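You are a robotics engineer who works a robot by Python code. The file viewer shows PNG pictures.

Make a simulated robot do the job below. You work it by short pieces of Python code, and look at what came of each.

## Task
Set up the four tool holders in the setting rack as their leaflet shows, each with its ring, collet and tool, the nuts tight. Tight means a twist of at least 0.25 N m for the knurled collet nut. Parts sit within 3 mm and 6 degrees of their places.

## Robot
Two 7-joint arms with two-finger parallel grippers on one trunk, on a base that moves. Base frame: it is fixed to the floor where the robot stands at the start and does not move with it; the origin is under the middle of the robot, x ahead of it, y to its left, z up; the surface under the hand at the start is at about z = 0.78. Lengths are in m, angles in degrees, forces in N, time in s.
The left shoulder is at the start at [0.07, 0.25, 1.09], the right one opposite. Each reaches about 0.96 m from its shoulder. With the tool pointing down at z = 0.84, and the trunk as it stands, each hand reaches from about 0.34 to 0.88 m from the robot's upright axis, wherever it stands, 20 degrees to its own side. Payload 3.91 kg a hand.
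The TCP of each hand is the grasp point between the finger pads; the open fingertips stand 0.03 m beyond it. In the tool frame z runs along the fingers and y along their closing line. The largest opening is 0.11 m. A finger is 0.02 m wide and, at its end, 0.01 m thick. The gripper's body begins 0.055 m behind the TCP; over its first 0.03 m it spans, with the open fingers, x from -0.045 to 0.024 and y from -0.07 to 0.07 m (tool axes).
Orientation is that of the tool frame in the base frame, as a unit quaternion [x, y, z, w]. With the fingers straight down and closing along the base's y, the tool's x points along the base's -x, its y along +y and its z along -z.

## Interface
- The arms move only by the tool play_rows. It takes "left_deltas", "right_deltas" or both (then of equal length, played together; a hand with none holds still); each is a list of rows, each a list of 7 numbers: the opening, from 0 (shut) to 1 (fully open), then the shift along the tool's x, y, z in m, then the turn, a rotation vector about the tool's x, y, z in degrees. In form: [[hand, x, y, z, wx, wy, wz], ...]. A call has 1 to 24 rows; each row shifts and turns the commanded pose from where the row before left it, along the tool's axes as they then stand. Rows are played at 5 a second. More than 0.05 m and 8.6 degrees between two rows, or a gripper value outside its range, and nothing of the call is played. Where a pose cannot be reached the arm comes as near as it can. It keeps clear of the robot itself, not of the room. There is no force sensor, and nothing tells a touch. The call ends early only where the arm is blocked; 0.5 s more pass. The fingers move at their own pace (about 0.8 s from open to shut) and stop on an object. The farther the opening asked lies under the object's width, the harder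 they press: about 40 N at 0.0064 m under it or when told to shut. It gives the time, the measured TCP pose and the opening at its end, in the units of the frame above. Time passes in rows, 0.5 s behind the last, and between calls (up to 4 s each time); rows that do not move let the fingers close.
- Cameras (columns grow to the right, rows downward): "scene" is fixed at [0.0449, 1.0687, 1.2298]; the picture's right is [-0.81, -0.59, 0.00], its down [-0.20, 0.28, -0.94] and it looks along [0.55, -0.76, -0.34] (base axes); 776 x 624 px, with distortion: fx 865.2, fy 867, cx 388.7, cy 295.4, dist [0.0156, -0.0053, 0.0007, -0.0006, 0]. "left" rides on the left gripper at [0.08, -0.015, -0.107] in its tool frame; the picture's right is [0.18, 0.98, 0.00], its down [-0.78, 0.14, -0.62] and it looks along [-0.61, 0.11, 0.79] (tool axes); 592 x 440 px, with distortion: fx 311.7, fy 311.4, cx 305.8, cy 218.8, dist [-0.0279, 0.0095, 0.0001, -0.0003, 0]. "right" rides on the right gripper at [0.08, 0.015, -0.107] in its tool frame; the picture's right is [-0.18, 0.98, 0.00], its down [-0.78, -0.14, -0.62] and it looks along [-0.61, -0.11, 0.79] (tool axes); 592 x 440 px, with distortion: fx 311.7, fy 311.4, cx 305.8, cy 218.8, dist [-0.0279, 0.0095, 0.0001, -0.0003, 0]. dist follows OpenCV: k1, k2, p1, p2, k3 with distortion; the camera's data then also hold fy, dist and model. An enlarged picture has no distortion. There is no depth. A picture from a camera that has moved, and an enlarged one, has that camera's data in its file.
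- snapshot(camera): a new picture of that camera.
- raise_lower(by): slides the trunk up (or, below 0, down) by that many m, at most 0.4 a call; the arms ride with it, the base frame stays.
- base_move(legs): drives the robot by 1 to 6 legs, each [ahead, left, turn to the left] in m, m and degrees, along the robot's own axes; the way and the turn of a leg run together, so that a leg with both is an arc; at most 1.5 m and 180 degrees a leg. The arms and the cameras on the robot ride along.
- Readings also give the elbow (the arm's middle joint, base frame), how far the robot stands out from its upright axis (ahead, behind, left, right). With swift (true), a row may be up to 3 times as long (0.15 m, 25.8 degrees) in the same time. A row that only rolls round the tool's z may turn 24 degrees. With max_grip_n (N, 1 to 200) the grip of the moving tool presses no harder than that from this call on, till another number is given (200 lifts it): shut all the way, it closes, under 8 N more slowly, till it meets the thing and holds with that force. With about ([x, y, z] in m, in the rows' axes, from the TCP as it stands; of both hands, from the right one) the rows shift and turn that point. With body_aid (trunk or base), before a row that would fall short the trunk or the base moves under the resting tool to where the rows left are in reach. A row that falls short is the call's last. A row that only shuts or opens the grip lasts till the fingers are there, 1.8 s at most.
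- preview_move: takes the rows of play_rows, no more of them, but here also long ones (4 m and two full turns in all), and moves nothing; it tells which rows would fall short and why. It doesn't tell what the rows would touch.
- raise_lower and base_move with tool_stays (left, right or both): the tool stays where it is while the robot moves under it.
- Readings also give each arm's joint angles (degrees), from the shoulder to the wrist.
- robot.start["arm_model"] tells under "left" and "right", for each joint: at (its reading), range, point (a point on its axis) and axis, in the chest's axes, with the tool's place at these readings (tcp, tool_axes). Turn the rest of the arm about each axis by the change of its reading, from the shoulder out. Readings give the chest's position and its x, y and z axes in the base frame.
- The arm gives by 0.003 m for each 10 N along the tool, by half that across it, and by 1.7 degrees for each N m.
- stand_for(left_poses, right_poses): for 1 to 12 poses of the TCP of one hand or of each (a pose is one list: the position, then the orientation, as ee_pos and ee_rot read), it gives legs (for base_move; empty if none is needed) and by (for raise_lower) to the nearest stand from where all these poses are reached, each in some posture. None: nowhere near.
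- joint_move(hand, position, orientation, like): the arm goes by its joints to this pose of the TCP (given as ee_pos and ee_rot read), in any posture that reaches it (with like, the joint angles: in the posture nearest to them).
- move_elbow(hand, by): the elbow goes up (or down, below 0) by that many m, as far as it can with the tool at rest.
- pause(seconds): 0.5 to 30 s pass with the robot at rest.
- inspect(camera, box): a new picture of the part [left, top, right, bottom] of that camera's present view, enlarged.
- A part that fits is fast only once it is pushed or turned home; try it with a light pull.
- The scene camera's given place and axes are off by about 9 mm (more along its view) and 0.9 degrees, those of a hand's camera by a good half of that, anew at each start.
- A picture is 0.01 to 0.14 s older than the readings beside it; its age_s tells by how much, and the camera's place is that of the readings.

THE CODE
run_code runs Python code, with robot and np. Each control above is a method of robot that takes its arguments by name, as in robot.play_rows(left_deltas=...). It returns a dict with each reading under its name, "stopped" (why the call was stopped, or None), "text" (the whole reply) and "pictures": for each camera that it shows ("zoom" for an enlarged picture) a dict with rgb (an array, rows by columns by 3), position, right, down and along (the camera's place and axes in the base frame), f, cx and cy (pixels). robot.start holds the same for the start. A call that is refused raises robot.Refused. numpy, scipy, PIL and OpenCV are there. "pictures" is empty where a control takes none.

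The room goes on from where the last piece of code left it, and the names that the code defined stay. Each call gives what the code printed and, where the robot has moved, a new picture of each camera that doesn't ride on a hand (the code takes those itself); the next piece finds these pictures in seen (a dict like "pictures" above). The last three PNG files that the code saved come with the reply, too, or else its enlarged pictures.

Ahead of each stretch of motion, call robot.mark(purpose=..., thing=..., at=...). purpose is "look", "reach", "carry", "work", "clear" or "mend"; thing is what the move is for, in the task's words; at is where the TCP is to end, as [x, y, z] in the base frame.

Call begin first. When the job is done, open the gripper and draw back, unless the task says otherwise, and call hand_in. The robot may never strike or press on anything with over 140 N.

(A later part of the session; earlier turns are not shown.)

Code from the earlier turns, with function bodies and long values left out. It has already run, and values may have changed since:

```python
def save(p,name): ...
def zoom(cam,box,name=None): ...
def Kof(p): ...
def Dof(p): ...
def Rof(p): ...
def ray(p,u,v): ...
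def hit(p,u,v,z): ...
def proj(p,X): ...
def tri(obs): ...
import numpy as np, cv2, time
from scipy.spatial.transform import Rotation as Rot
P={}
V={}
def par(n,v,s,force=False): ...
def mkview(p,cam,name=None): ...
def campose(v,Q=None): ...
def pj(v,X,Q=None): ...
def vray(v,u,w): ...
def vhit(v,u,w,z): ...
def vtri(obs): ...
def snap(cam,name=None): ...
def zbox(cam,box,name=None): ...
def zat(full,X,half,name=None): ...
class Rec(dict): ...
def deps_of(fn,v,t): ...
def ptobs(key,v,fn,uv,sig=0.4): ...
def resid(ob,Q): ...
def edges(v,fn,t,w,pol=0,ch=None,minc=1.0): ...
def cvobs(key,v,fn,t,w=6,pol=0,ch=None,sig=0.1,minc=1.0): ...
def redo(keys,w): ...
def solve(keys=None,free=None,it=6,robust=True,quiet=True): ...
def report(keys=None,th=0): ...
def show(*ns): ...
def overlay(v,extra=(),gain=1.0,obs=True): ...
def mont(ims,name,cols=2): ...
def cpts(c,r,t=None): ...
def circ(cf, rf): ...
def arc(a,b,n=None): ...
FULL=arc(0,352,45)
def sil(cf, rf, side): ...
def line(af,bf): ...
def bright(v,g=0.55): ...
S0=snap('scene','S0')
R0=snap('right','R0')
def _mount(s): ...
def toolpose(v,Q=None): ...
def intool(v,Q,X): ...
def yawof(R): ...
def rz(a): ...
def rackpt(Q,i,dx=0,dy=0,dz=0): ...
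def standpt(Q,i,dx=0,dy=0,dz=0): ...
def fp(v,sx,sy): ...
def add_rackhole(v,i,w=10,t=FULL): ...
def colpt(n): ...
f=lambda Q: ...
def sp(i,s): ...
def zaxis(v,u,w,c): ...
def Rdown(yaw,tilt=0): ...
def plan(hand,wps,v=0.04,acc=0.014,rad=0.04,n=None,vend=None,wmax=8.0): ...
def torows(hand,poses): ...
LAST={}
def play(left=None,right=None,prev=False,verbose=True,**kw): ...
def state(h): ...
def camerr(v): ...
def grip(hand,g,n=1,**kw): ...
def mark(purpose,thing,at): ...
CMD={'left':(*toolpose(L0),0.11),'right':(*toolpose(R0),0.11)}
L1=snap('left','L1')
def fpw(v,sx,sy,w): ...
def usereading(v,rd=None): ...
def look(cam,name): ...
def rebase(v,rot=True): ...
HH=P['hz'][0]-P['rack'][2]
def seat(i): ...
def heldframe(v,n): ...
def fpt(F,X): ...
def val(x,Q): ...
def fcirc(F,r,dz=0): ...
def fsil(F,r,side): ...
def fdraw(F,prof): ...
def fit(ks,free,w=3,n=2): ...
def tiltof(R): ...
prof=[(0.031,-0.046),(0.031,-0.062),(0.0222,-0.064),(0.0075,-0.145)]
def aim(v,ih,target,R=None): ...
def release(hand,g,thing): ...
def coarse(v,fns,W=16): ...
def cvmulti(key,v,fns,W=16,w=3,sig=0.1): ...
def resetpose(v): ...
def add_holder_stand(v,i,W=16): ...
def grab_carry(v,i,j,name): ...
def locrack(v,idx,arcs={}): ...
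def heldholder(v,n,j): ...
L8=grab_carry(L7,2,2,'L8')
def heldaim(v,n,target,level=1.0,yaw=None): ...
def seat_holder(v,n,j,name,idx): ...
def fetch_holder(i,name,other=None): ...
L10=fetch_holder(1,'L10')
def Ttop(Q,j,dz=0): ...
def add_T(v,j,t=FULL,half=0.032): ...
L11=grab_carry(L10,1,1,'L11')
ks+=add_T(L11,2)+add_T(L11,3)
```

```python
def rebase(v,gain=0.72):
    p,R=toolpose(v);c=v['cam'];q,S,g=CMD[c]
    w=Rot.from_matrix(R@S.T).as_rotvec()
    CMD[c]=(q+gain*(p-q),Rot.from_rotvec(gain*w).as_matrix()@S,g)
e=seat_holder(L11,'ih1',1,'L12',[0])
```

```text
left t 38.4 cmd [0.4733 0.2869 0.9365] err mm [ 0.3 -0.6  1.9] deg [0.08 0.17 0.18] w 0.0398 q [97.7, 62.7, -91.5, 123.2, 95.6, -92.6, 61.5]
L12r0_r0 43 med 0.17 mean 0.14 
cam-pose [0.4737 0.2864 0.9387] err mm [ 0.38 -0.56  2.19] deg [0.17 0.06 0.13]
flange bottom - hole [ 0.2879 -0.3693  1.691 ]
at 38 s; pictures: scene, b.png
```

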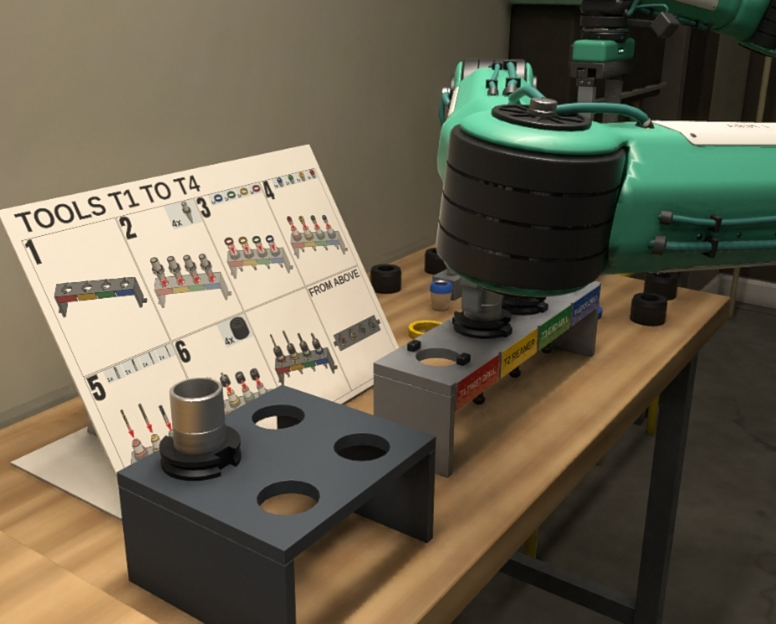

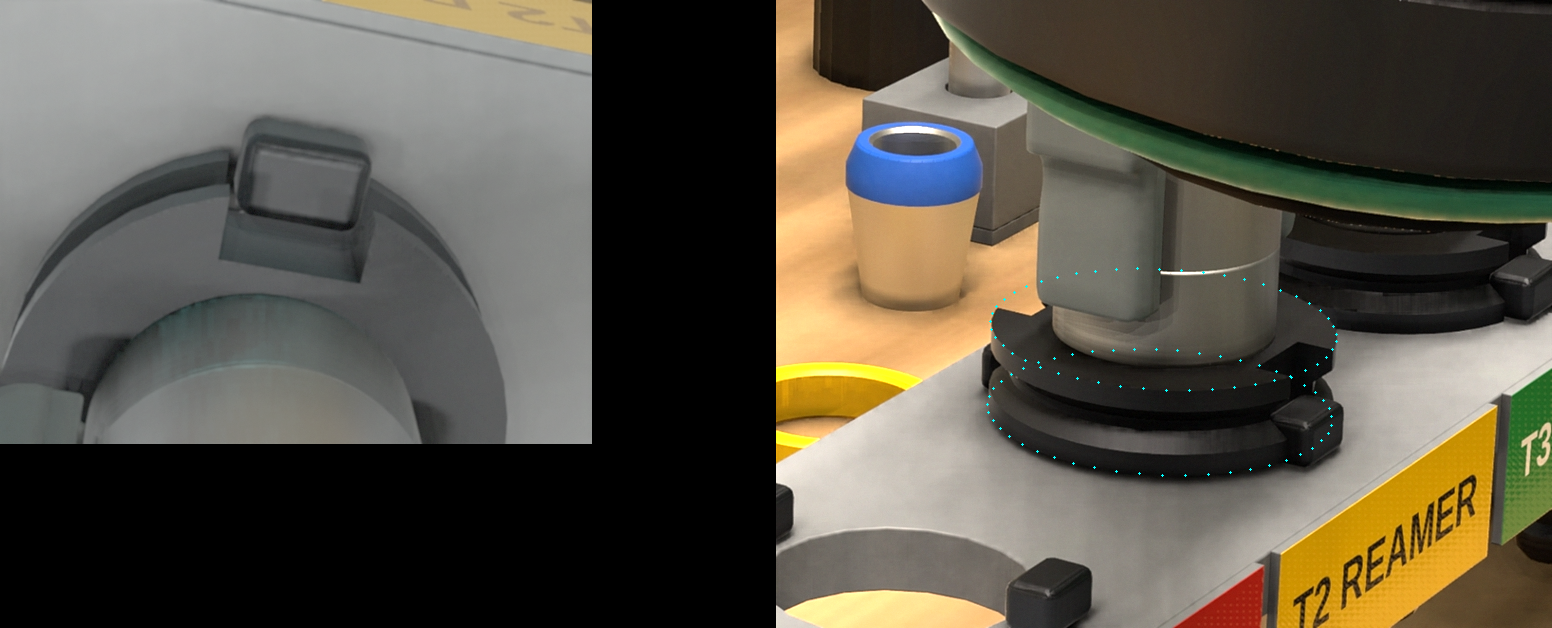

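```python
p,R,_=CMD['left'];mark('carry','tool holder',p-[0,0,0.002])
play([(p-[0,0,0.002],R,0)])
L13=fetch_holder(3,'L13')
```

```text
left t 39.0 cmd [0.4733 0.2869 0.9345] err mm [ 0.7 -0.4  2.8] deg [-0.03 -0.06  0.07] w 0.0398 q [97.5, 62.9, -91.5, 123.3, 95.4, -92.4, 61.4]
preview 16 rows: every row is in reach
left t 45.0 cmd [0.5131 0.6574 0.9368] err mm [-1.5 -0.5 -0.4] deg [-0.12  0.11  0.1 ] w 0.0599 q [90.1, 82.8, -84.6, 84.2, 89.5, -95.3, 2.2]
L13h3_hi3 45 med 0.02 mean 0.00 
cam-pose [0.5123 0.6563 0.9371] err mm [-0.88 -1.01  0.3 ] deg [-0.13  0.09  0.07]
at 45 s; pictures: scene, a.png
```

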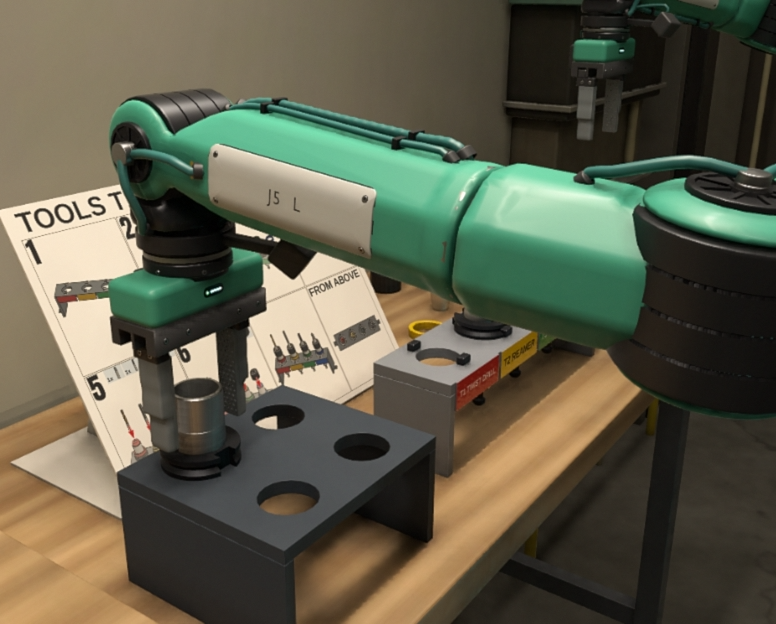

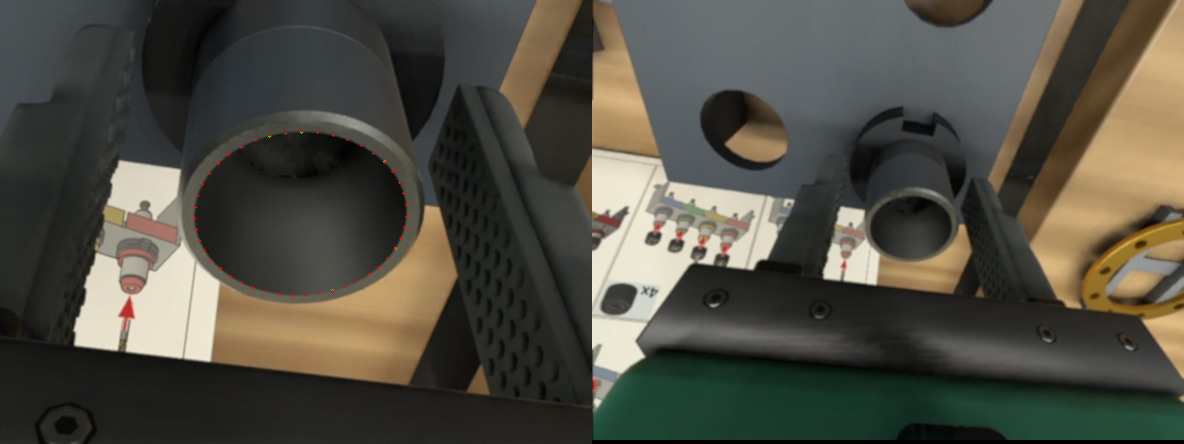

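```python
L14=grab_carry(L13,3,0,'L14');ks=add_T(L14,1)
z=zat(L14,rackpt(P,0,dx=-0.02,dy=0.02),0.05,'L14r')
fit(ks,[L14['deps'][1],'T1']);report(ks);show('T1');camerr(L14);heldholder(L14,'ih3',0)
cs=[rackpt(P,0,sx*P['rdim'][0],P['rdim'][1]) for sx in (1,-1)]
ky=[rackpt(P,0,-0.029+a*0.005,b*0.007,0.008) for a in (1,-1) for b in (1,-1)]
mont([overlay(z,[np.array(cs),np.array(ky)],1.3),overlay(V['L14T1'])],'b.png')
```

```text
left t 46.5 cmd [0.5131 0.6574 0.9368] err mm [0.3 0.4 1.1] deg [ 0.   -0.11  0.04] w 0.04 q [90.1, 82.8, -84.5, 84.2, 89.4, -95.1, 2.2]
preview 16 rows: every row is in reach
left t 50.1 cmd [0.472  0.3768 0.9647] err mm [ 0.9  1.4 -0.5] deg [-0.11 -0.12 -0.16] w 0.04 q [88.5, 73.6, -78.8, 120.1, 94.2, -98.4, 47.5]
L14T1 45 med 0.03 mean 0.02 
T1 [0.1  0.11] +- [0.37 0.37]
cam-pose [0.4727 0.3773 0.9649] err mm [0.67 0.44 0.16] deg [-0.16 -0.18 -0.1 ]
L14ht 45 med 0.02 mean 0.00 
ih3 [ 0.03 -0.07 -4.63  0.26  4.18 -0.  ] +- [ 0.13  0.04  0.17  3.07  3.5  20.  ]
flange bottom - hole [ 0.5602  0.1986 27.7979] tilt [0.06 0.17] yaw 0.7485674280408785
at 50 s; pictures: scene, a.png, b.png
```

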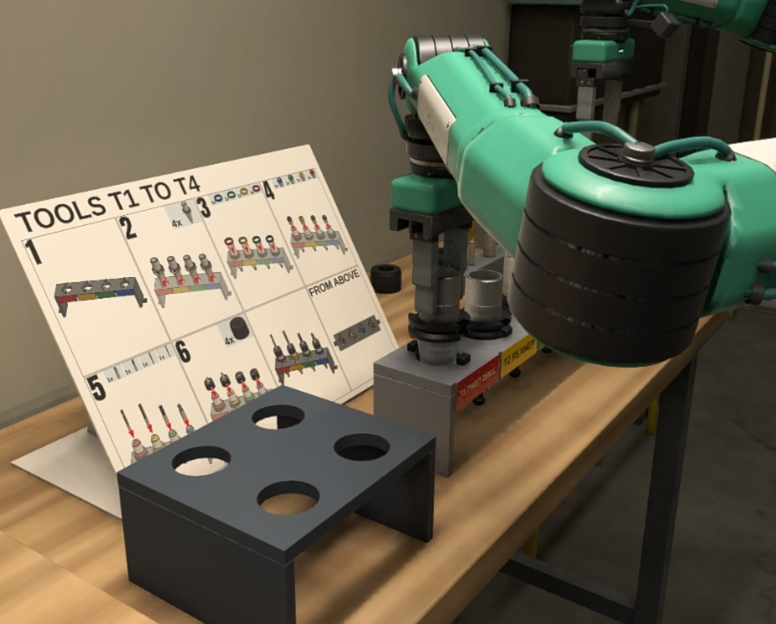

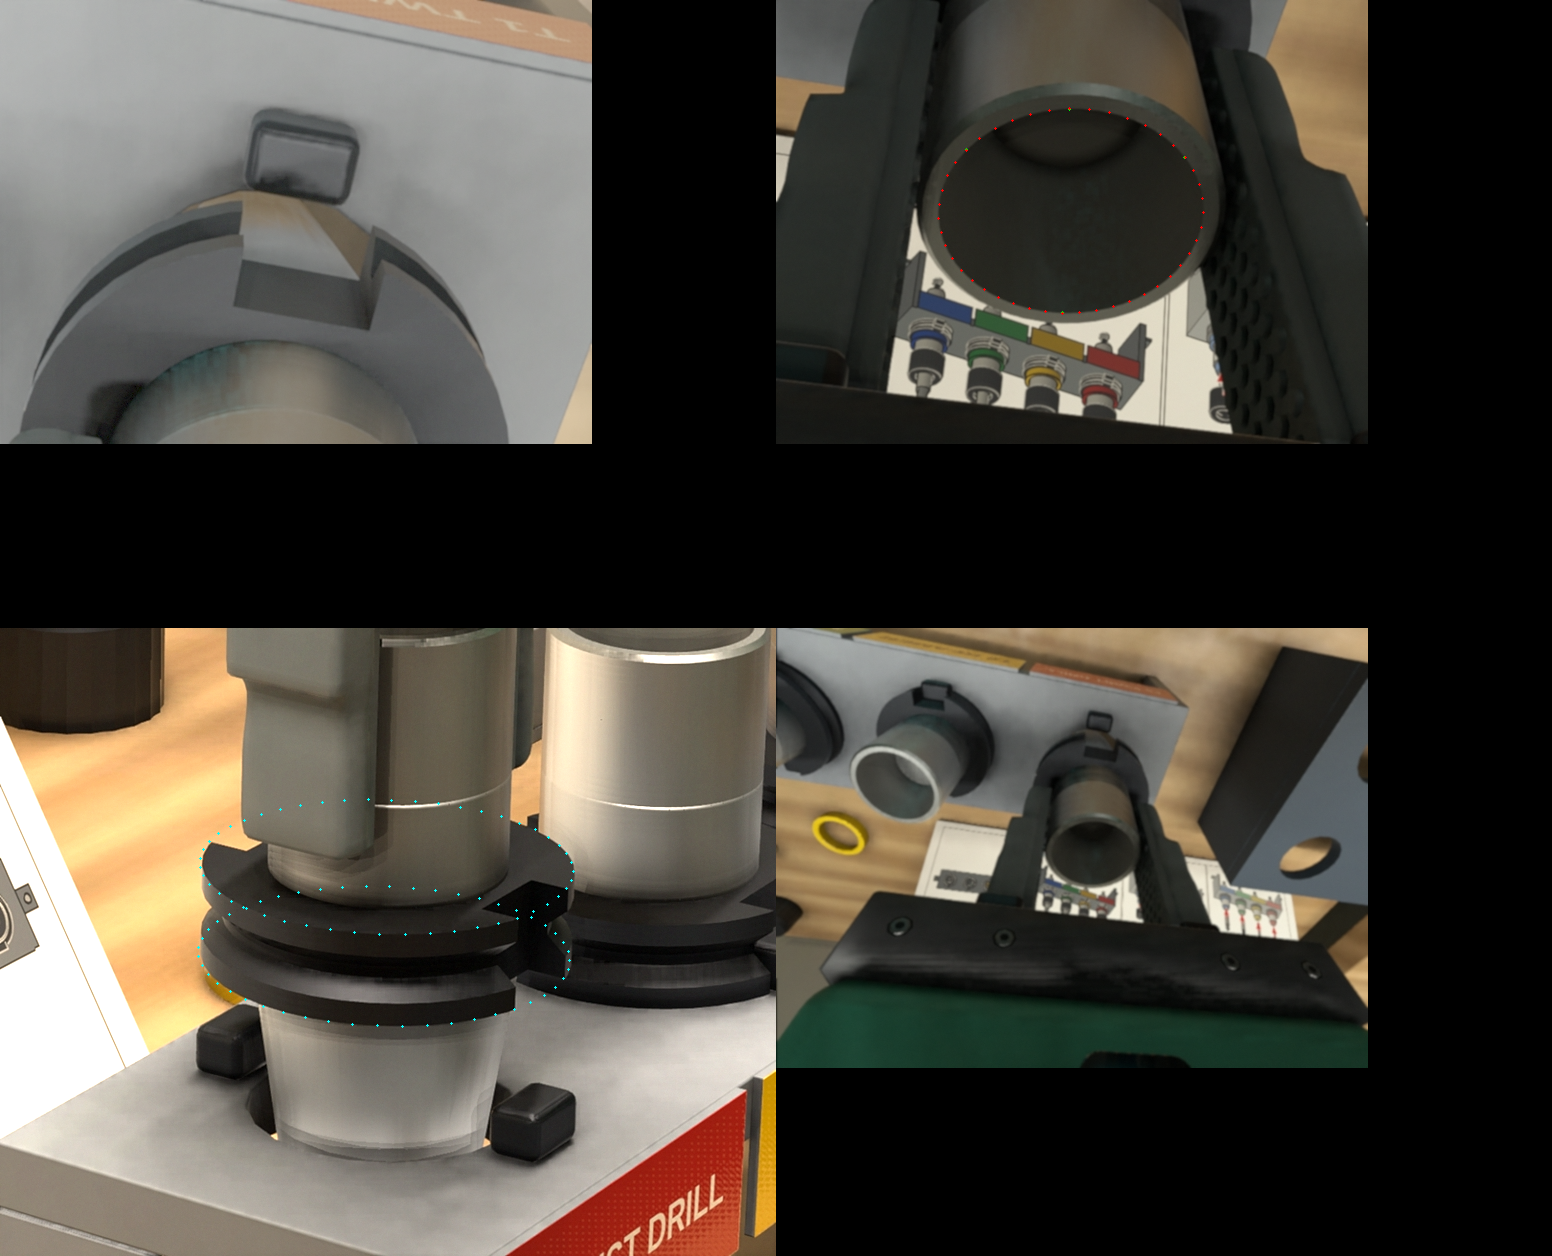

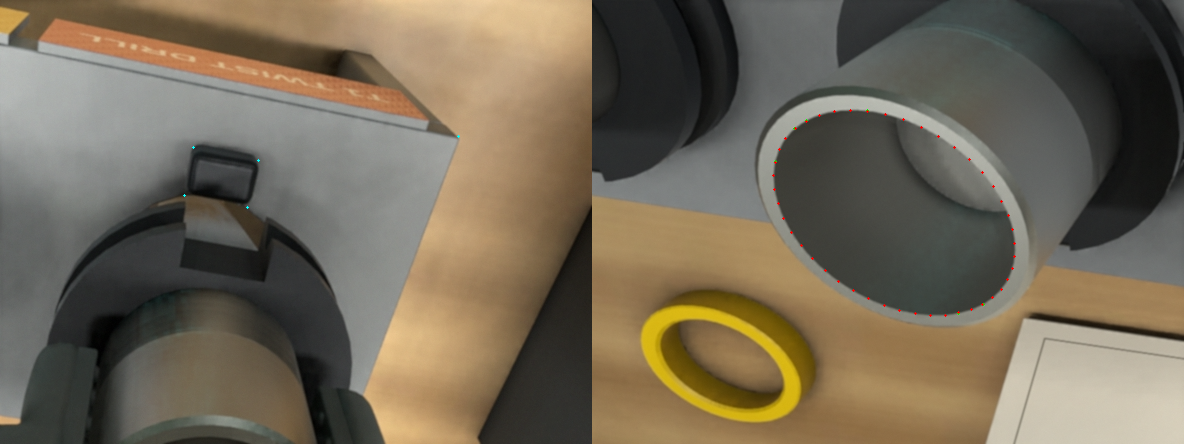

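```python
s,R=heldaim(L14,'ih3',rackpt(P,0,dz=HH),0.5,0.85)
mark('carry','tool holder',s)
play([(s+[0,0,d],R,0) for d in (0.024,0.018,0.012,0.007,0.003,0.0,-0.0015)])
L15=look('left','L15');ks=add_T(L15,1);fit(ks,[L15['deps'][1]]);camerr(L15)
F=heldframe(L15,'ih3');print('flange bottom - hole',(fpt(F,[0,0,-HH])(P)-rackpt(P,0))*1000)
a=zat(L15,rackpt(P,0,dx=-0.025,dz=0.01),0.025);b=zat(S0,rackpt(P,0,dz=0.02),0.04)
mont([bright(a),overlay(b,fdraw(F,prof[:2]),1.8)],'b.png')
# rings, from the views at hand
par('ringz',0.790,0.005);par('ringr',[0.0215,0.0262],0.002)
for n,v,uv in [('yring','R0yring',(293,222)),('bring','R0bring',(292,157)),('gring','R0gring',(295,223)),('rring','R0rring',(293,230))]:
    X=vhit(V[v],*uv,0.79);print(n,X);par(n,X[:2],0.02)
R1=V['R1']
for n in ('yring','bring','gring','rring'): zat(R1,np.r_[P[n],0.79],0.04,'R1'+n)
mont([overlay(V['R1'+n],[cpts(np.r_[P[n],0.79],r) for r in P['ringr']]) for n in ('yring','bring','gring','rring')],'a.png')
```

```text
left t 51.6 cmd [0.4721 0.3769 0.9356] err mm [-0.3 -0.5  2.3] deg [ 0.07  0.1  -0.16] w 0.04 q [85.7, 74.0, -80.0, 120.7, 91.6, -95.4, 47.5]
cam-pose [0.4719 0.3767 0.9374] err mm [-0.2  -0.15  1.8 ] deg [ 0.07  0.08 -0.07]
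flange bottom - hole [-0.3099 -0.1753  0.2964]
yring [0.6443 0.1296 0.79  ]
bring [ 0.5029 -0.0714  0.79  ]
gring [ 0.5963 -0.0322  0.79  ]
rring [0.7928 0.1618 0.79  ]
at 52 s; pictures: scene, b.png, a.png
```

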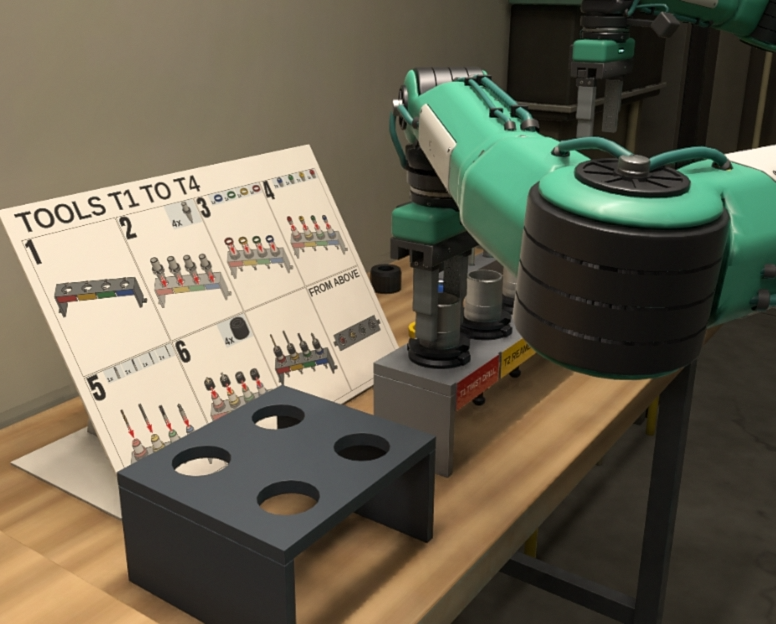

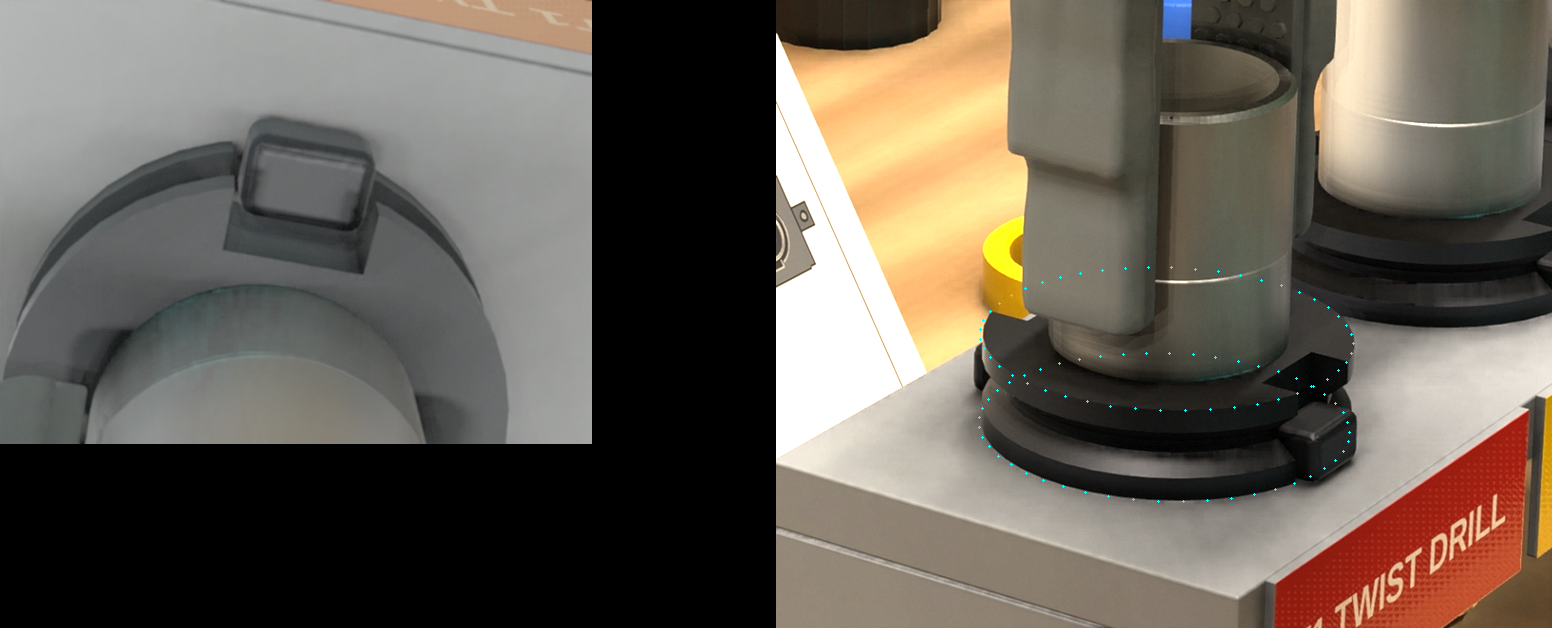

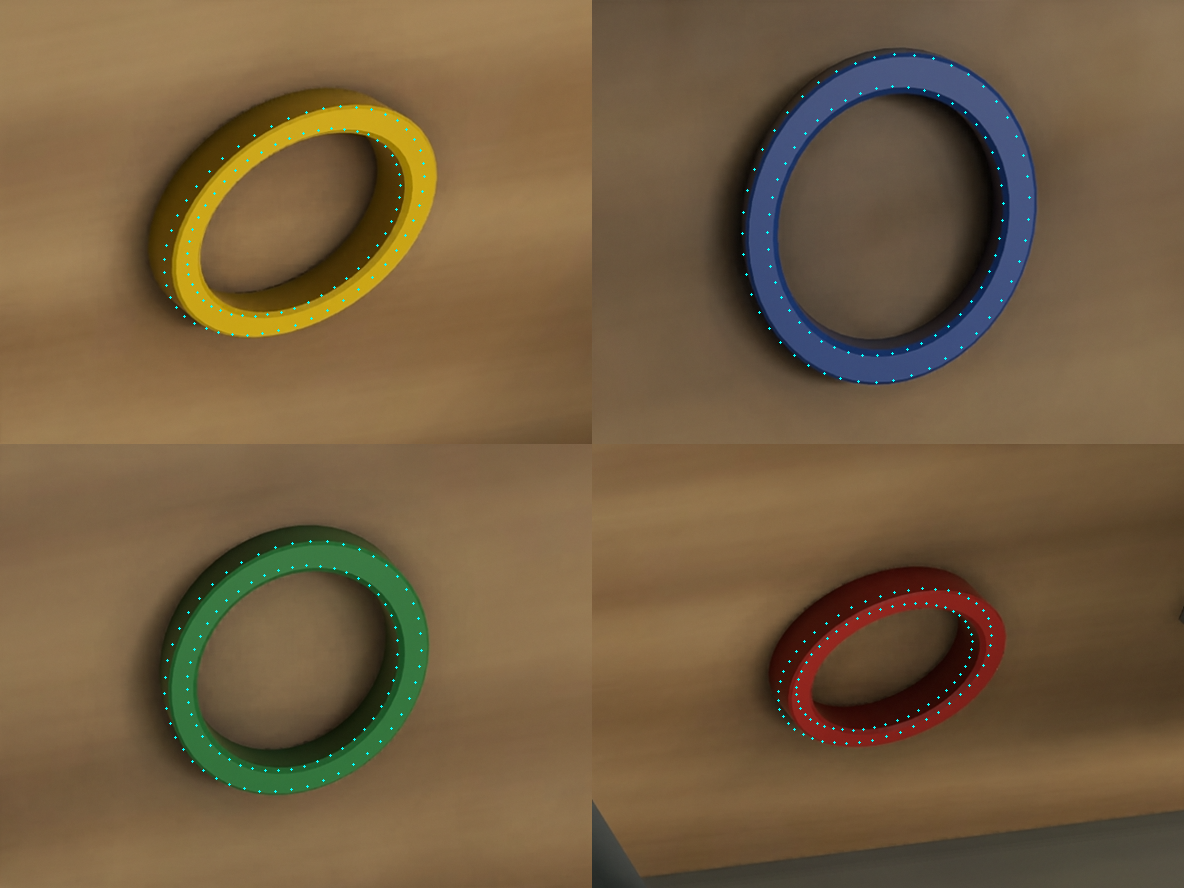

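```python
CH={'y':[.5,.5,0],'b':[0,.3,.7],'g':[0,1,0],'r':[1,0,0]}
def ringc(n): return lambda Q: np.r_[Q[n],Q['ringz']]
def add_ring(z,n,W=16):
    c=ringc(n);ch=CH[n[0]]
    return cvmulti(z['name']+'_'+n,z,[(circ(c,lambda Q:Q['ringr'][0]),FULL,1,ch),(circ(c,lambda Q:Q['ringr'][1]),FULL,-1,ch)],W,w=3,sig=0.15)
ks=[]
for n in ('yring','bring','gring','rring'):
    for s in ('R0','R1'): ks+=add_ring(V[s+n],n)
ks+=add_ring(V['L14T1'],'yring',20)
solve(it=3);redo(ks,2);solve(it=3);report(ks);show('c_right','c_scene','c_left','ringz','ringr','yring','bring','gring','rring','rack','hz','colz','T1','T2')
mont([overlay(V['R1'+n]) for n in ('yring','bring','gring','rring')],'a.png')
p=CMD['left'][0]
pl=plan('left',[(p+[0,0,0.08],None,0.058),([0.19,0.56,1.04],Rdown(25),0.058)])
play(pl,prev=True)
```

```text
R0yring_yring 31 med 0.04 mean 0.04 
R0yring_yring.1 39 med 0.17 mean -0.18 
R1yring_yring 41 med 0.03 mean 0.03 
R1yring_yring.1 32 med 0.09 mean 0.03 
R0bring_bring 45 med 0.09 mean -0.07 
R0bring_bring.1 44 med 0.15 mean -0.04 
R1bring_bring 45 med 0.07 mean -0.07 
R1bring_bring.1 45 med 0.18 mean 0.18 
R0gring_gring 45 med 0.07 mean -0.05 
R0gring_gring.1 45 med 0.12 mean -0.01 
R1gring_gring 45 med 0.07 mean -0.07 
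R1gring_gring.1 45 med 0.17 mean -0.04 
R0rring_rring 22 med 0.04 mean 0.06 
R0rring_rring.1 45 med 0.10 mean -0.11 
R1rring_rring 35 med 0.11 mean 0.06 
R1rring_rring.1 40 med 0.10 mean -0.11 
L14T1_yring 22 med 0.19 mean 0.40 
L14T1_yring.1 45 med 0.21 mean -0.30 
c_right [-3.62 -3.88 -8.22 -4.09 -5.61 -3.02] +- [0.28 0.34 0.43 1.74 1.43 1.15]
c_scene [ 3.7  -4.32  7.82  8.65  8.21 -4.02] +- [0.53 0.39 0.72 0.39 0.59 0.43]
c_left [-4.68 -2.74  2.88  1.05  3.18 -1.17] +- [0.15 0.2  0.26 0.76 0.68 0.63]
ringz [791.68] +- [0.68]
ringr [21.39 26.09] +- [0.04 0.05]
yring [644.11 129.7 ] +- [0.53 0.35]
bring [502.98 -71.21] +- [0.4  0.38]
gring [596.22 -32.19] +- [0.46 0.36]
rring [792.47 162.37] +- [0.76 0.43]
rack [471.94 376.94 879.56  13.51  90.  ] +- [0.2  0.18 0.3  0.68 0.03]
hz [941.81] +- [0.29]
colz [820.07] +- [0.46]
T1 [0.12 0.08] +- [0.27 0.29]
T2 [ 0.45 -0.41] +- [0.26 0.22]
preview 13 rows: every row is in reach
at 52 s; pictures: scene, a.png
```

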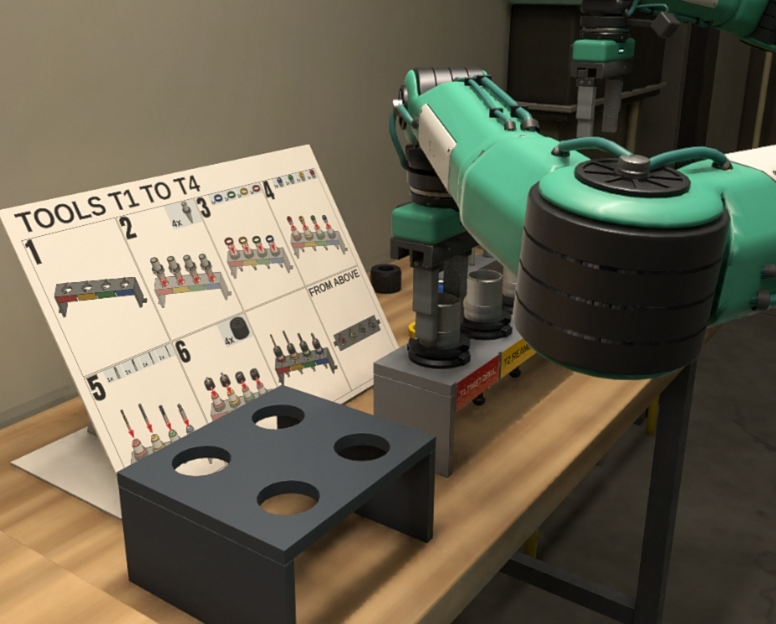

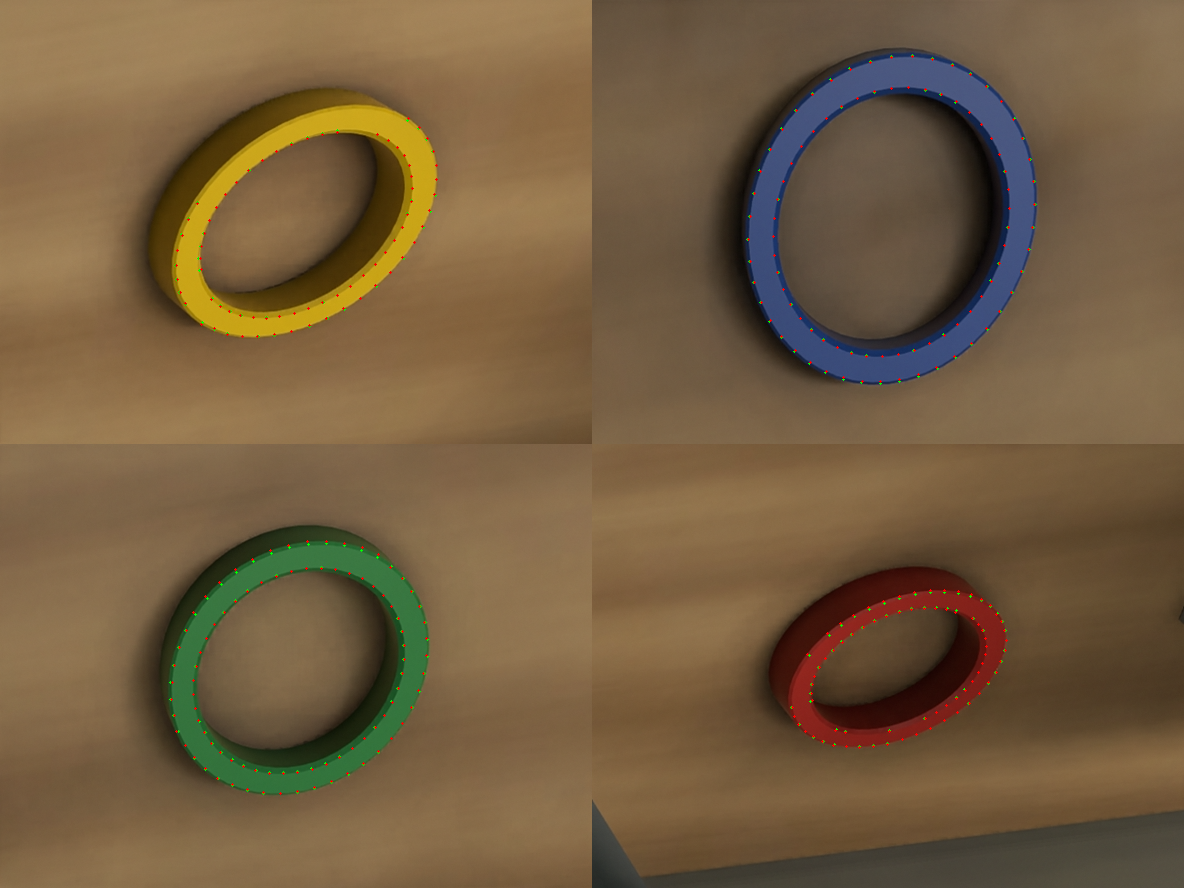

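```python
def pose(p,R): return [float(x) for x in p]+[float(x) for x in Rot.from_matrix(R).as_quat()]
nB=vhit(V['S0col2'],473,696-628,P['nutAt'][2]);nC=vhit(V['S4nuts'],369,207,P['nutAt'][2]);nD=vhit(V['S4nuts'],298,346,P['nutAt'][2]);print(P['nutAt'],nB,nC,nD)
print('nutB R1',vhit(R1,342,242,P['nutAt'][2]),'nutC R1',vhit(R1,200,12,P['nutAt'][2]))
ps=[pose([0.7925,0.1624,0.812],Rdown(90)),pose([0.7925,0.1624,0.95],Rdown(90)),pose([0.802,0.009,0.83],Rdown(0)),pose([0.802,0.009,1.0],Rdown(0)),pose([nB[0],nB[1],0.83],Rdown(0)),
 pose([0.472,0.377,0.93],Rdown(0)),pose([0.472,0.377,1.15],Rdown(0)),pose([0.476,0.107,1.15],Rdown(0)),pose([nD[0],nD[1],0.83],Rdown(0)),pose([nC[0],nC[1],0.83],Rdown(0)),pose([0.709,-0.21,1.0],Rdown(0))]
r=robot.stand_for(right_poses=ps);print(r['text'])
for p in ps: print(np.round(p[:3],3),robot.stand_for(right_poses=[p])['text'])
print(LAST['text'])
print('leaflet',vhit(R0,416,64,0.78),vhit(R0,414,179,0.78))
for z in (1.0,1.03,1.06): print(vhit(S0,305,146,z),vhit(S0,0,210,z))
```

```text
[0.8031 0.0076 0.8137] [ 0.786  -0.1221  0.8137] [ 0.4427 -0.2228  0.8137] [ 0.4201 -0.1074  0.8137]
nutB R1 [ 0.7731 -0.1233  0.8137] nutC R1 [ 0.4483 -0.2267  0.8137]
legs: [[0.15, 0.225, 0.0]]
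by: 0.1
[0.792 0.162 0.812] legs: [[0.225, 0.075, 0.0]]
by: 0.0
[0.792 0.162 0.95 ] legs: [[0.225, 0.075, 0.0]]
by: 0.0
[0.802 0.009 0.83 ] legs: [[0.15, 0.075, 0.0]]
by: 0.0
[0.802 0.009 1.   ] legs: [[0.15, 0.075, 0.0]]
by: 0.0
[ 0.786 -0.122  0.83 ] legs: [[0.15, 0.0, 0.0]]
by: 0.0
[0.472 0.377 0.93 ] legs: [[0.075, 0.15, 0.0]]
by: 0.0
[0.472 0.377 1.15 ] legs: [[0.15, 0.15, 0.0]]
by: 0.0
[0.476 0.107 1.15 ] legs: []
by: 0.0
[ 0.42  -0.107  0.83 ] legs: []
by: 0.0
[ 0.443 -0.223  0.83 ] legs: []
by: 0.0
[ 0.709 -0.21   1.   ] legs: [[0.075, 0.0, 0.0]]
by: 0.0
time: 51.6
left_ee_pos: [0.4718, 0.3764, 0.9379]
left_ee_rot: [-0.006, 1.0, 0.0, 0.001]
left_gripper_width: 0.04
left_joint angles: [85.7, 74.0, -80.0, 120.7, 91.6, -95.4, 47.5]
left_elbow: [0.198, 0.6291, 1.0946]
right_ee_pos: [0.5303, -0.1304, 1.0604]
right_ee_rot: [-0.001, 1.0, -0.001, -0.002]
right_gripper_width: 0.0802
right_joint angles: [106.1, 36.5, -86.8, 106.1, -73.9, 98.5, -108.9]
right_elbow: [0.3906, -0.4709, 1.1943]
left joints allow a turn about the tool's z of: [220.0, -120.0]
trunk travel left (down, up): [-0.534, 0.406]
robot x, y, heading: [-0.0026, -0.0015, 0.1]
stands out: [0.58, 0.29, 0.706, 0.539]
chest position: [0.0048, 0.0017, 1.0995]
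chest axes: [[1.0, 0.0001, -0.0041], [-0.0001, 1.0, -0.0016], [0.0041, 0.0016, 1.0]]
leaflet [0.6056 0.2409 0.78  ] [0.7985 0.2435 0.78  ]
[0.9205 0.0576 1.    ] [0.9191 0.5602 1.    ]
[0.8071 0.1876 1.03  ] [0.8059 0.625  1.03  ]
[0.6938 0.3176 1.06  ] [0.6928 0.6897 1.06  ]
at 52 s; pictures: scene
```

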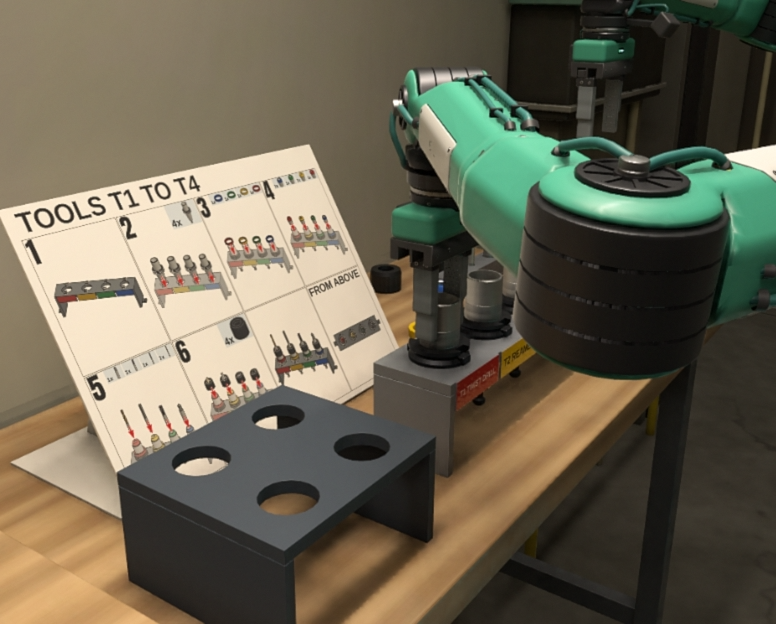

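```python
p=CMD['left'][0];park=np.array([0.05,0.58,1.0])
pl=plan('left',[(p+[0,0,0.08],None,0.058),([0.30,0.55,1.02],Rdown(25),0.058),(park,Rdown(70),0.058)],rad=[0.035,0.12],v=0.045)
t=play(pl,prev=True)
if 'every row' in t:
    mark('clear','tool holder',park)
    play(release('left',0.058,'tool holder'),verbose=False);mark('clear','tool holder',park);play(pl);print(LAST['text'])
    v=snap('left');save(v,'a.png')
```

```text
preview 15 rows: left hand would fall short: row 14, 15 (row 14: joint 2, 6 at its end (1 is at the shoulder); short by 0.015 m and 2.0 degrees; another posture of the arm reaches the last pose; with body_aid the robot looks for a place from which the rows are in reach)
at 52 s; pictures: scene
```

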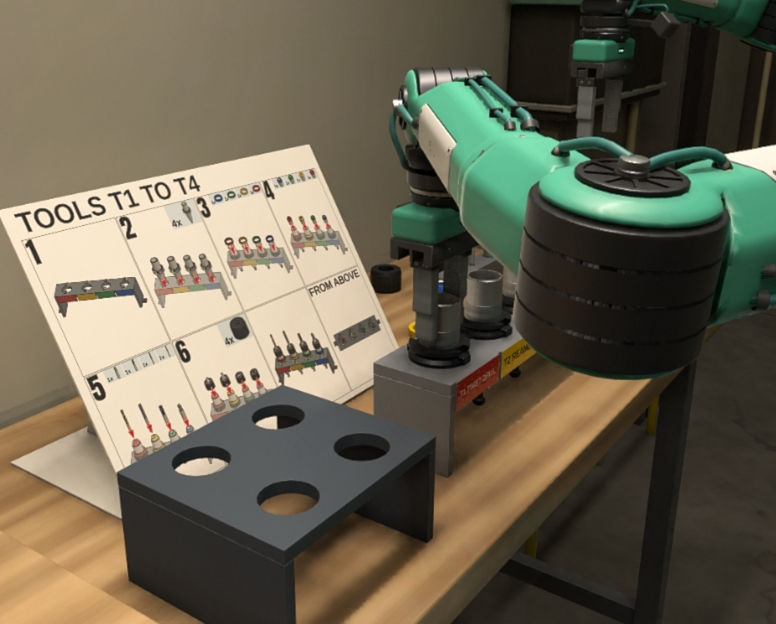

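```python
for park,yaw in [((0.05,0.60,0.92),70),((0.06,0.63,0.94),70),((0.08,0.60,0.93),60),((0.03,0.64,0.88),80)]:
    pl=plan('left',[(p+[0,0,0.08],None,0.058),([0.30,0.55,1.02],Rdown(25),0.058),(park,Rdown(yaw),0.058)],rad=[0.035,0.12],v=0.045)
    print(park);play(pl,prev=True)
print([vhit(L1,*q,0.78).round(3) for q in [(547,30),(590,45),(400,10),(560,100)]])
print([vhit(S0,*q,0).round(3) for q in [(776,624),(776,400),(690,624)]],[vhit(S0,*q,0.78).round(3) for q in [(730,297),(412,624),(0,540),(100,624)]])
```

```text
(0.05, 0.6, 0.92)
preview 16 rows: left hand would fall short: row 14, 15, 16 (row 14: joint 2 at its end (1 is at the shoulder); short by 0.012 m and 2.0 degrees; another posture of the arm reaches the last pose; with body_aid the robot looks for a place from which the rows are in reach)
(0.06, 0.63, 0.94)
preview 15 rows: left hand would fall short: row 14, 15 (row 14: joint 2, 6 at its end (1 is at the shoulder); short by 0.007 m and 1.0 degrees; another posture of the arm reaches the last pose; with body_aid the robot looks for a place from which the rows are in reach)
(0.08, 0.6, 0.93)
preview 15 rows: left hand would fall short: row 15 (row 15: joint 2, 6 at its end (1 is at the shoulder); short by 0.013 m and 2.0 degrees; another posture of the arm reaches the last pose; with body_aid the robot looks for a place from which the rows are in reach)
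(0.03, 0.64, 0.88)
preview 17 rows: left hand would fall short: row 15, 16, 17 (row 15: joint 2 at its end (1 is at the shoulder); short by 0.037 m and 7.0 degrees; another posture of the arm reaches the last pose; with body_aid the robot looks for a place from which the rows are in reach)
[array([0.335, 0.761, 0.78 ]), array([0.338, 0.808, 0.78 ]), array([0.348, 0.627, 0.78 ]), array([0.387, 0.815, 0.78 ])]
[array([ 0.242, -0.595,  0.   ]), array([ 0.487, -1.683,  0.   ]), array([ 0.384, -0.489,  0.   ])] [array([ 0.352, -0.28 ,  0.78 ]), array([0.34 , 0.616, 0.78 ]), array([0.685, 0.737, 0.78 ]), array([0.529, 0.753, 0.78 ])]
at 52 s; pictures: scene
```

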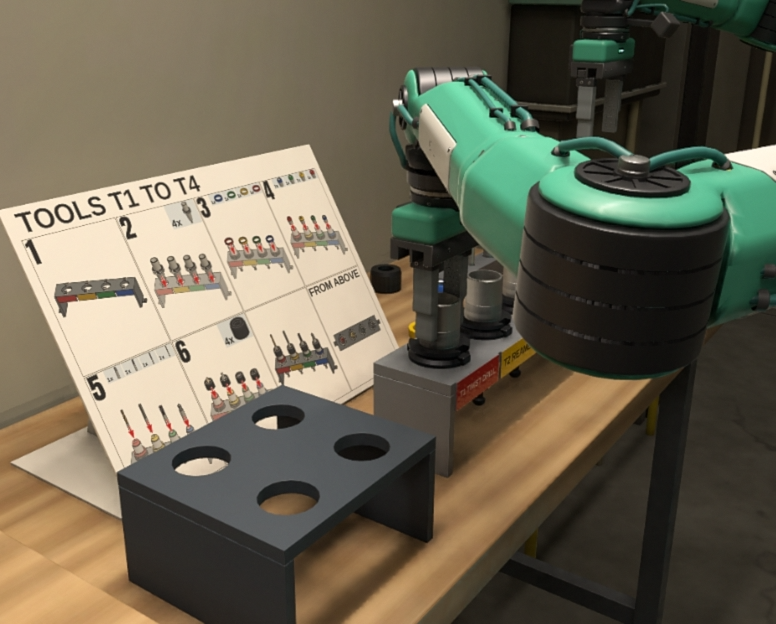

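```python
for park,yaw in [((0.10,0.52,0.68),50),((0.08,0.56,0.62),60),((0.12,0.50,0.60),45),((0.12,0.58,0.75),50)]:
    pl=plan('left',[(p+[0,0,0.08],None,0.058),([0.22,0.52,1.0],Rdown(30),0.058),(park,Rdown(yaw),0.058)],rad=[0.035,0.10],v=0.045)
    print(park);play(pl,prev=True)
```

```text
(0.1, 0.52, 0.68)
preview 18 rows: every row is in reach
(0.08, 0.56, 0.62)
preview 19 rows: every row is in reach
(0.12, 0.5, 0.6)
preview 19 rows: every row is in reach
(0.12, 0.58, 0.75)
preview 16 rows: every row is in reach
at 52 s; pictures: scene
```

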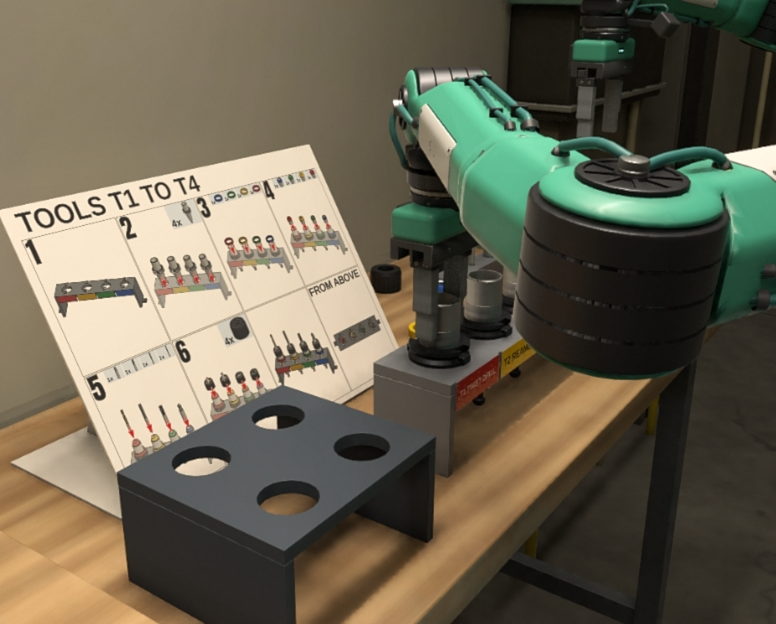

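```python
park=np.array([0.12,0.57,0.76])
pl=plan('left',[(p+[0,0,0.08],None,0.058),([0.22,0.52,1.0],Rdown(30),0.058),(park,Rdown(50),0.058)],rad=[0.035,0.10],v=0.045)
t=play(pl,prev=True)
if 'every row' in t:
    play(release('left',0.058,'tool holder'),verbose=False);mark('clear','tool holder',park);play(pl);print(LAST['text'])
    v=snap('left');save(v,'a.png')
```

```text
preview 16 rows: every row is in reach
left t 56.1 cmd [0.12 0.57 0.76] err mm [-2.7 -1.2  3.7] deg [ 0.05 -0.1  -0.1 ] w 0.058 q [80.9, 137.2, -115.1, 132.2, 72.8, -62.4, 47.6]
time: 56.1
left_ee_pos: [0.1173, 0.5688, 0.7637]
left_ee_rot: [-0.422, 0.907, 0.0, 0.001]
left_gripper_width: 0.058
left_joint angles: [80.9, 137.2, -115.1, 132.2, 72.8, -62.4, 47.6]
left_elbow: [-0.2103, 0.5322, 1.1292]
right_ee_pos: [0.5309, -0.1305, 1.0602]
right_ee_rot: [-0.001, 1.0, -0.001, -0.002]
right_gripper_width: 0.0802
right_joint angles: [106.0, 36.2, -86.1, 105.4, -73.8, 99.2, -109.1]
right_elbow: [0.3955, -0.472, 1.1859]
left joints allow a turn about the tool's z of: [230.0, -130.0]
trunk travel left (down, up): [-0.526, 0.414]
robot x, y, heading: [-0.0026, -0.0015, 0.1]
stands out: [0.58, 0.29, 0.623, 0.539]
chest position: [0.0014, -0.0009, 1.0936]
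chest axes: [[1.0, 0.0001, -0.0017], [-0.0001, 1.0, -0.0009], [0.0017, 0.0009, 1.0]]
at 56 s; pictures: scene, a.png
```

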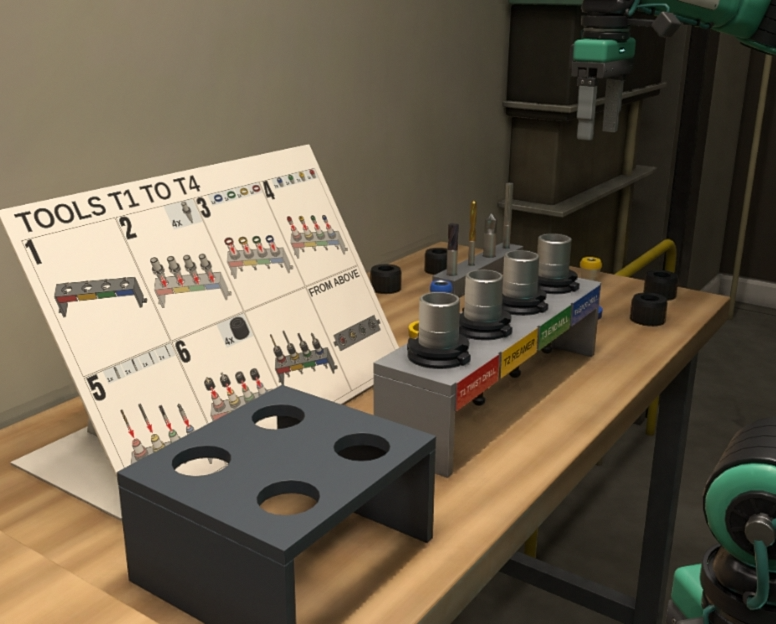

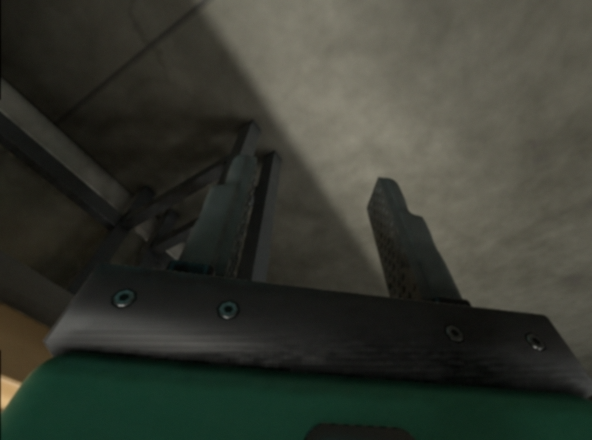

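```python
mark('reach','rings',[0.57,0.03,1.06])
r=robot.base_move(legs=[[0.04,0.16,0]]);LAST.clear();LAST.update(r);print(r['text'])
R2=look('right','R2');p,R=toolpose(R2);CMD['right']=(p,R,0.08)
CMD['left']=(np.array(r['left_ee_pos']),Rot.from_quat(r['left_ee_rot']).as_matrix(),0.058)
S1=snap('scene','S1');ks=[]
for j in range(4): ks+=add_T(S1,j,half=0.04)
for n in ('yring','bring','gring','rring'): ks+=add_ring(zat(R2,ringc(n)(P),0.04,'R2'+n),n,24)
fit(ks,[R2['deps'][1],'T0','T1','T2','T3'],2);report(ks);show('T0','T1','T2','T3',R2['deps'][1]);camerr(R2)
mont([overlay(V['S1T%d'%j]) for j in range(4)],'a.png');mont([R2]+[overlay(V['R2'+n]) for n in ('yring','bring','gring','rring')],'b.png',3)
```

```text
time: 57.9
left_ee_pos: [0.1573, 0.7267, 0.7627]
left_ee_rot: [-0.422, 0.907, 0.0, 0.0]
left_gripper_width: 0.058
left_joint angles: [80.9, 137.1, -115.1, 132.1, 72.9, -62.4, 47.6]
left_elbow: [-0.1679, 0.6913, 1.1318]
right_ee_pos: [0.5706, 0.0265, 1.0614]
right_ee_rot: [-0.001, 1.0, -0.001, -0.002]
right_gripper_width: 0.0802
right_joint angles: [106.0, 36.2, -86.1, 105.4, -73.8, 99.2, -109.1]
right_elbow: [0.4319, -0.3111, 1.1867]
trunk travel left (down, up): [-0.529, 0.411]
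robot x, y, heading: [0.0389, 0.157, 0.1]
stands out: [0.581, 0.29, 0.624, 0.537]
chest position: [0.0419, 0.1592, 1.0935]
chest axes: [[1.0, 0.0001, -0.002], [-0.0001, 1.0, -0.0019], [0.002, 0.0019, 1.0]]
S1T0 45 med 0.02 mean -0.01 
S1T1 41 med 0.02 mean -0.00 
S1T2 37 med 0.02 mean 0.00 
S1T3 38 med 0.02 mean -0.00 
R2yring_yring 15 med 0.15 mean 0.08 
R2yring_yring.1 12 med 0.15 mean -0.03 
R2bring_bring 44 med 0.17 mean -0.17 
R2bring_bring.1 29 med 0.04 mean -0.00 
R2gring_gring 27 med 0.21 mean 0.08 
R2gring_gring.1 26 med 0.16 mean -0.07 
R2rring_rring 4 med 0.08 mean -0.09 
R2rring_rring.1 4 med 0.30 mean -0.26 
T0 [ 0.36 -0.4 ] +- [0.1  0.12]
T1 [ 0.01 -0.6 ] +- [0.1  0.14]
T2 [ 0.79 -0.39] +- [0.11 0.17]
T3 [0.49 0.53] +- [0.12 0.19]
pose20 [-0.07  0.46 -1.23  1.66  4.65 -5.09] +- [0.36 0.33 0.17 0.83 0.76 0.49]
cam-pose [0.5699 0.0272 1.0625] err mm [-0.58  0.65  1.12] deg [0.01 0.06 0.36]
at 58 s; pictures: scene, a.png, b.png
```

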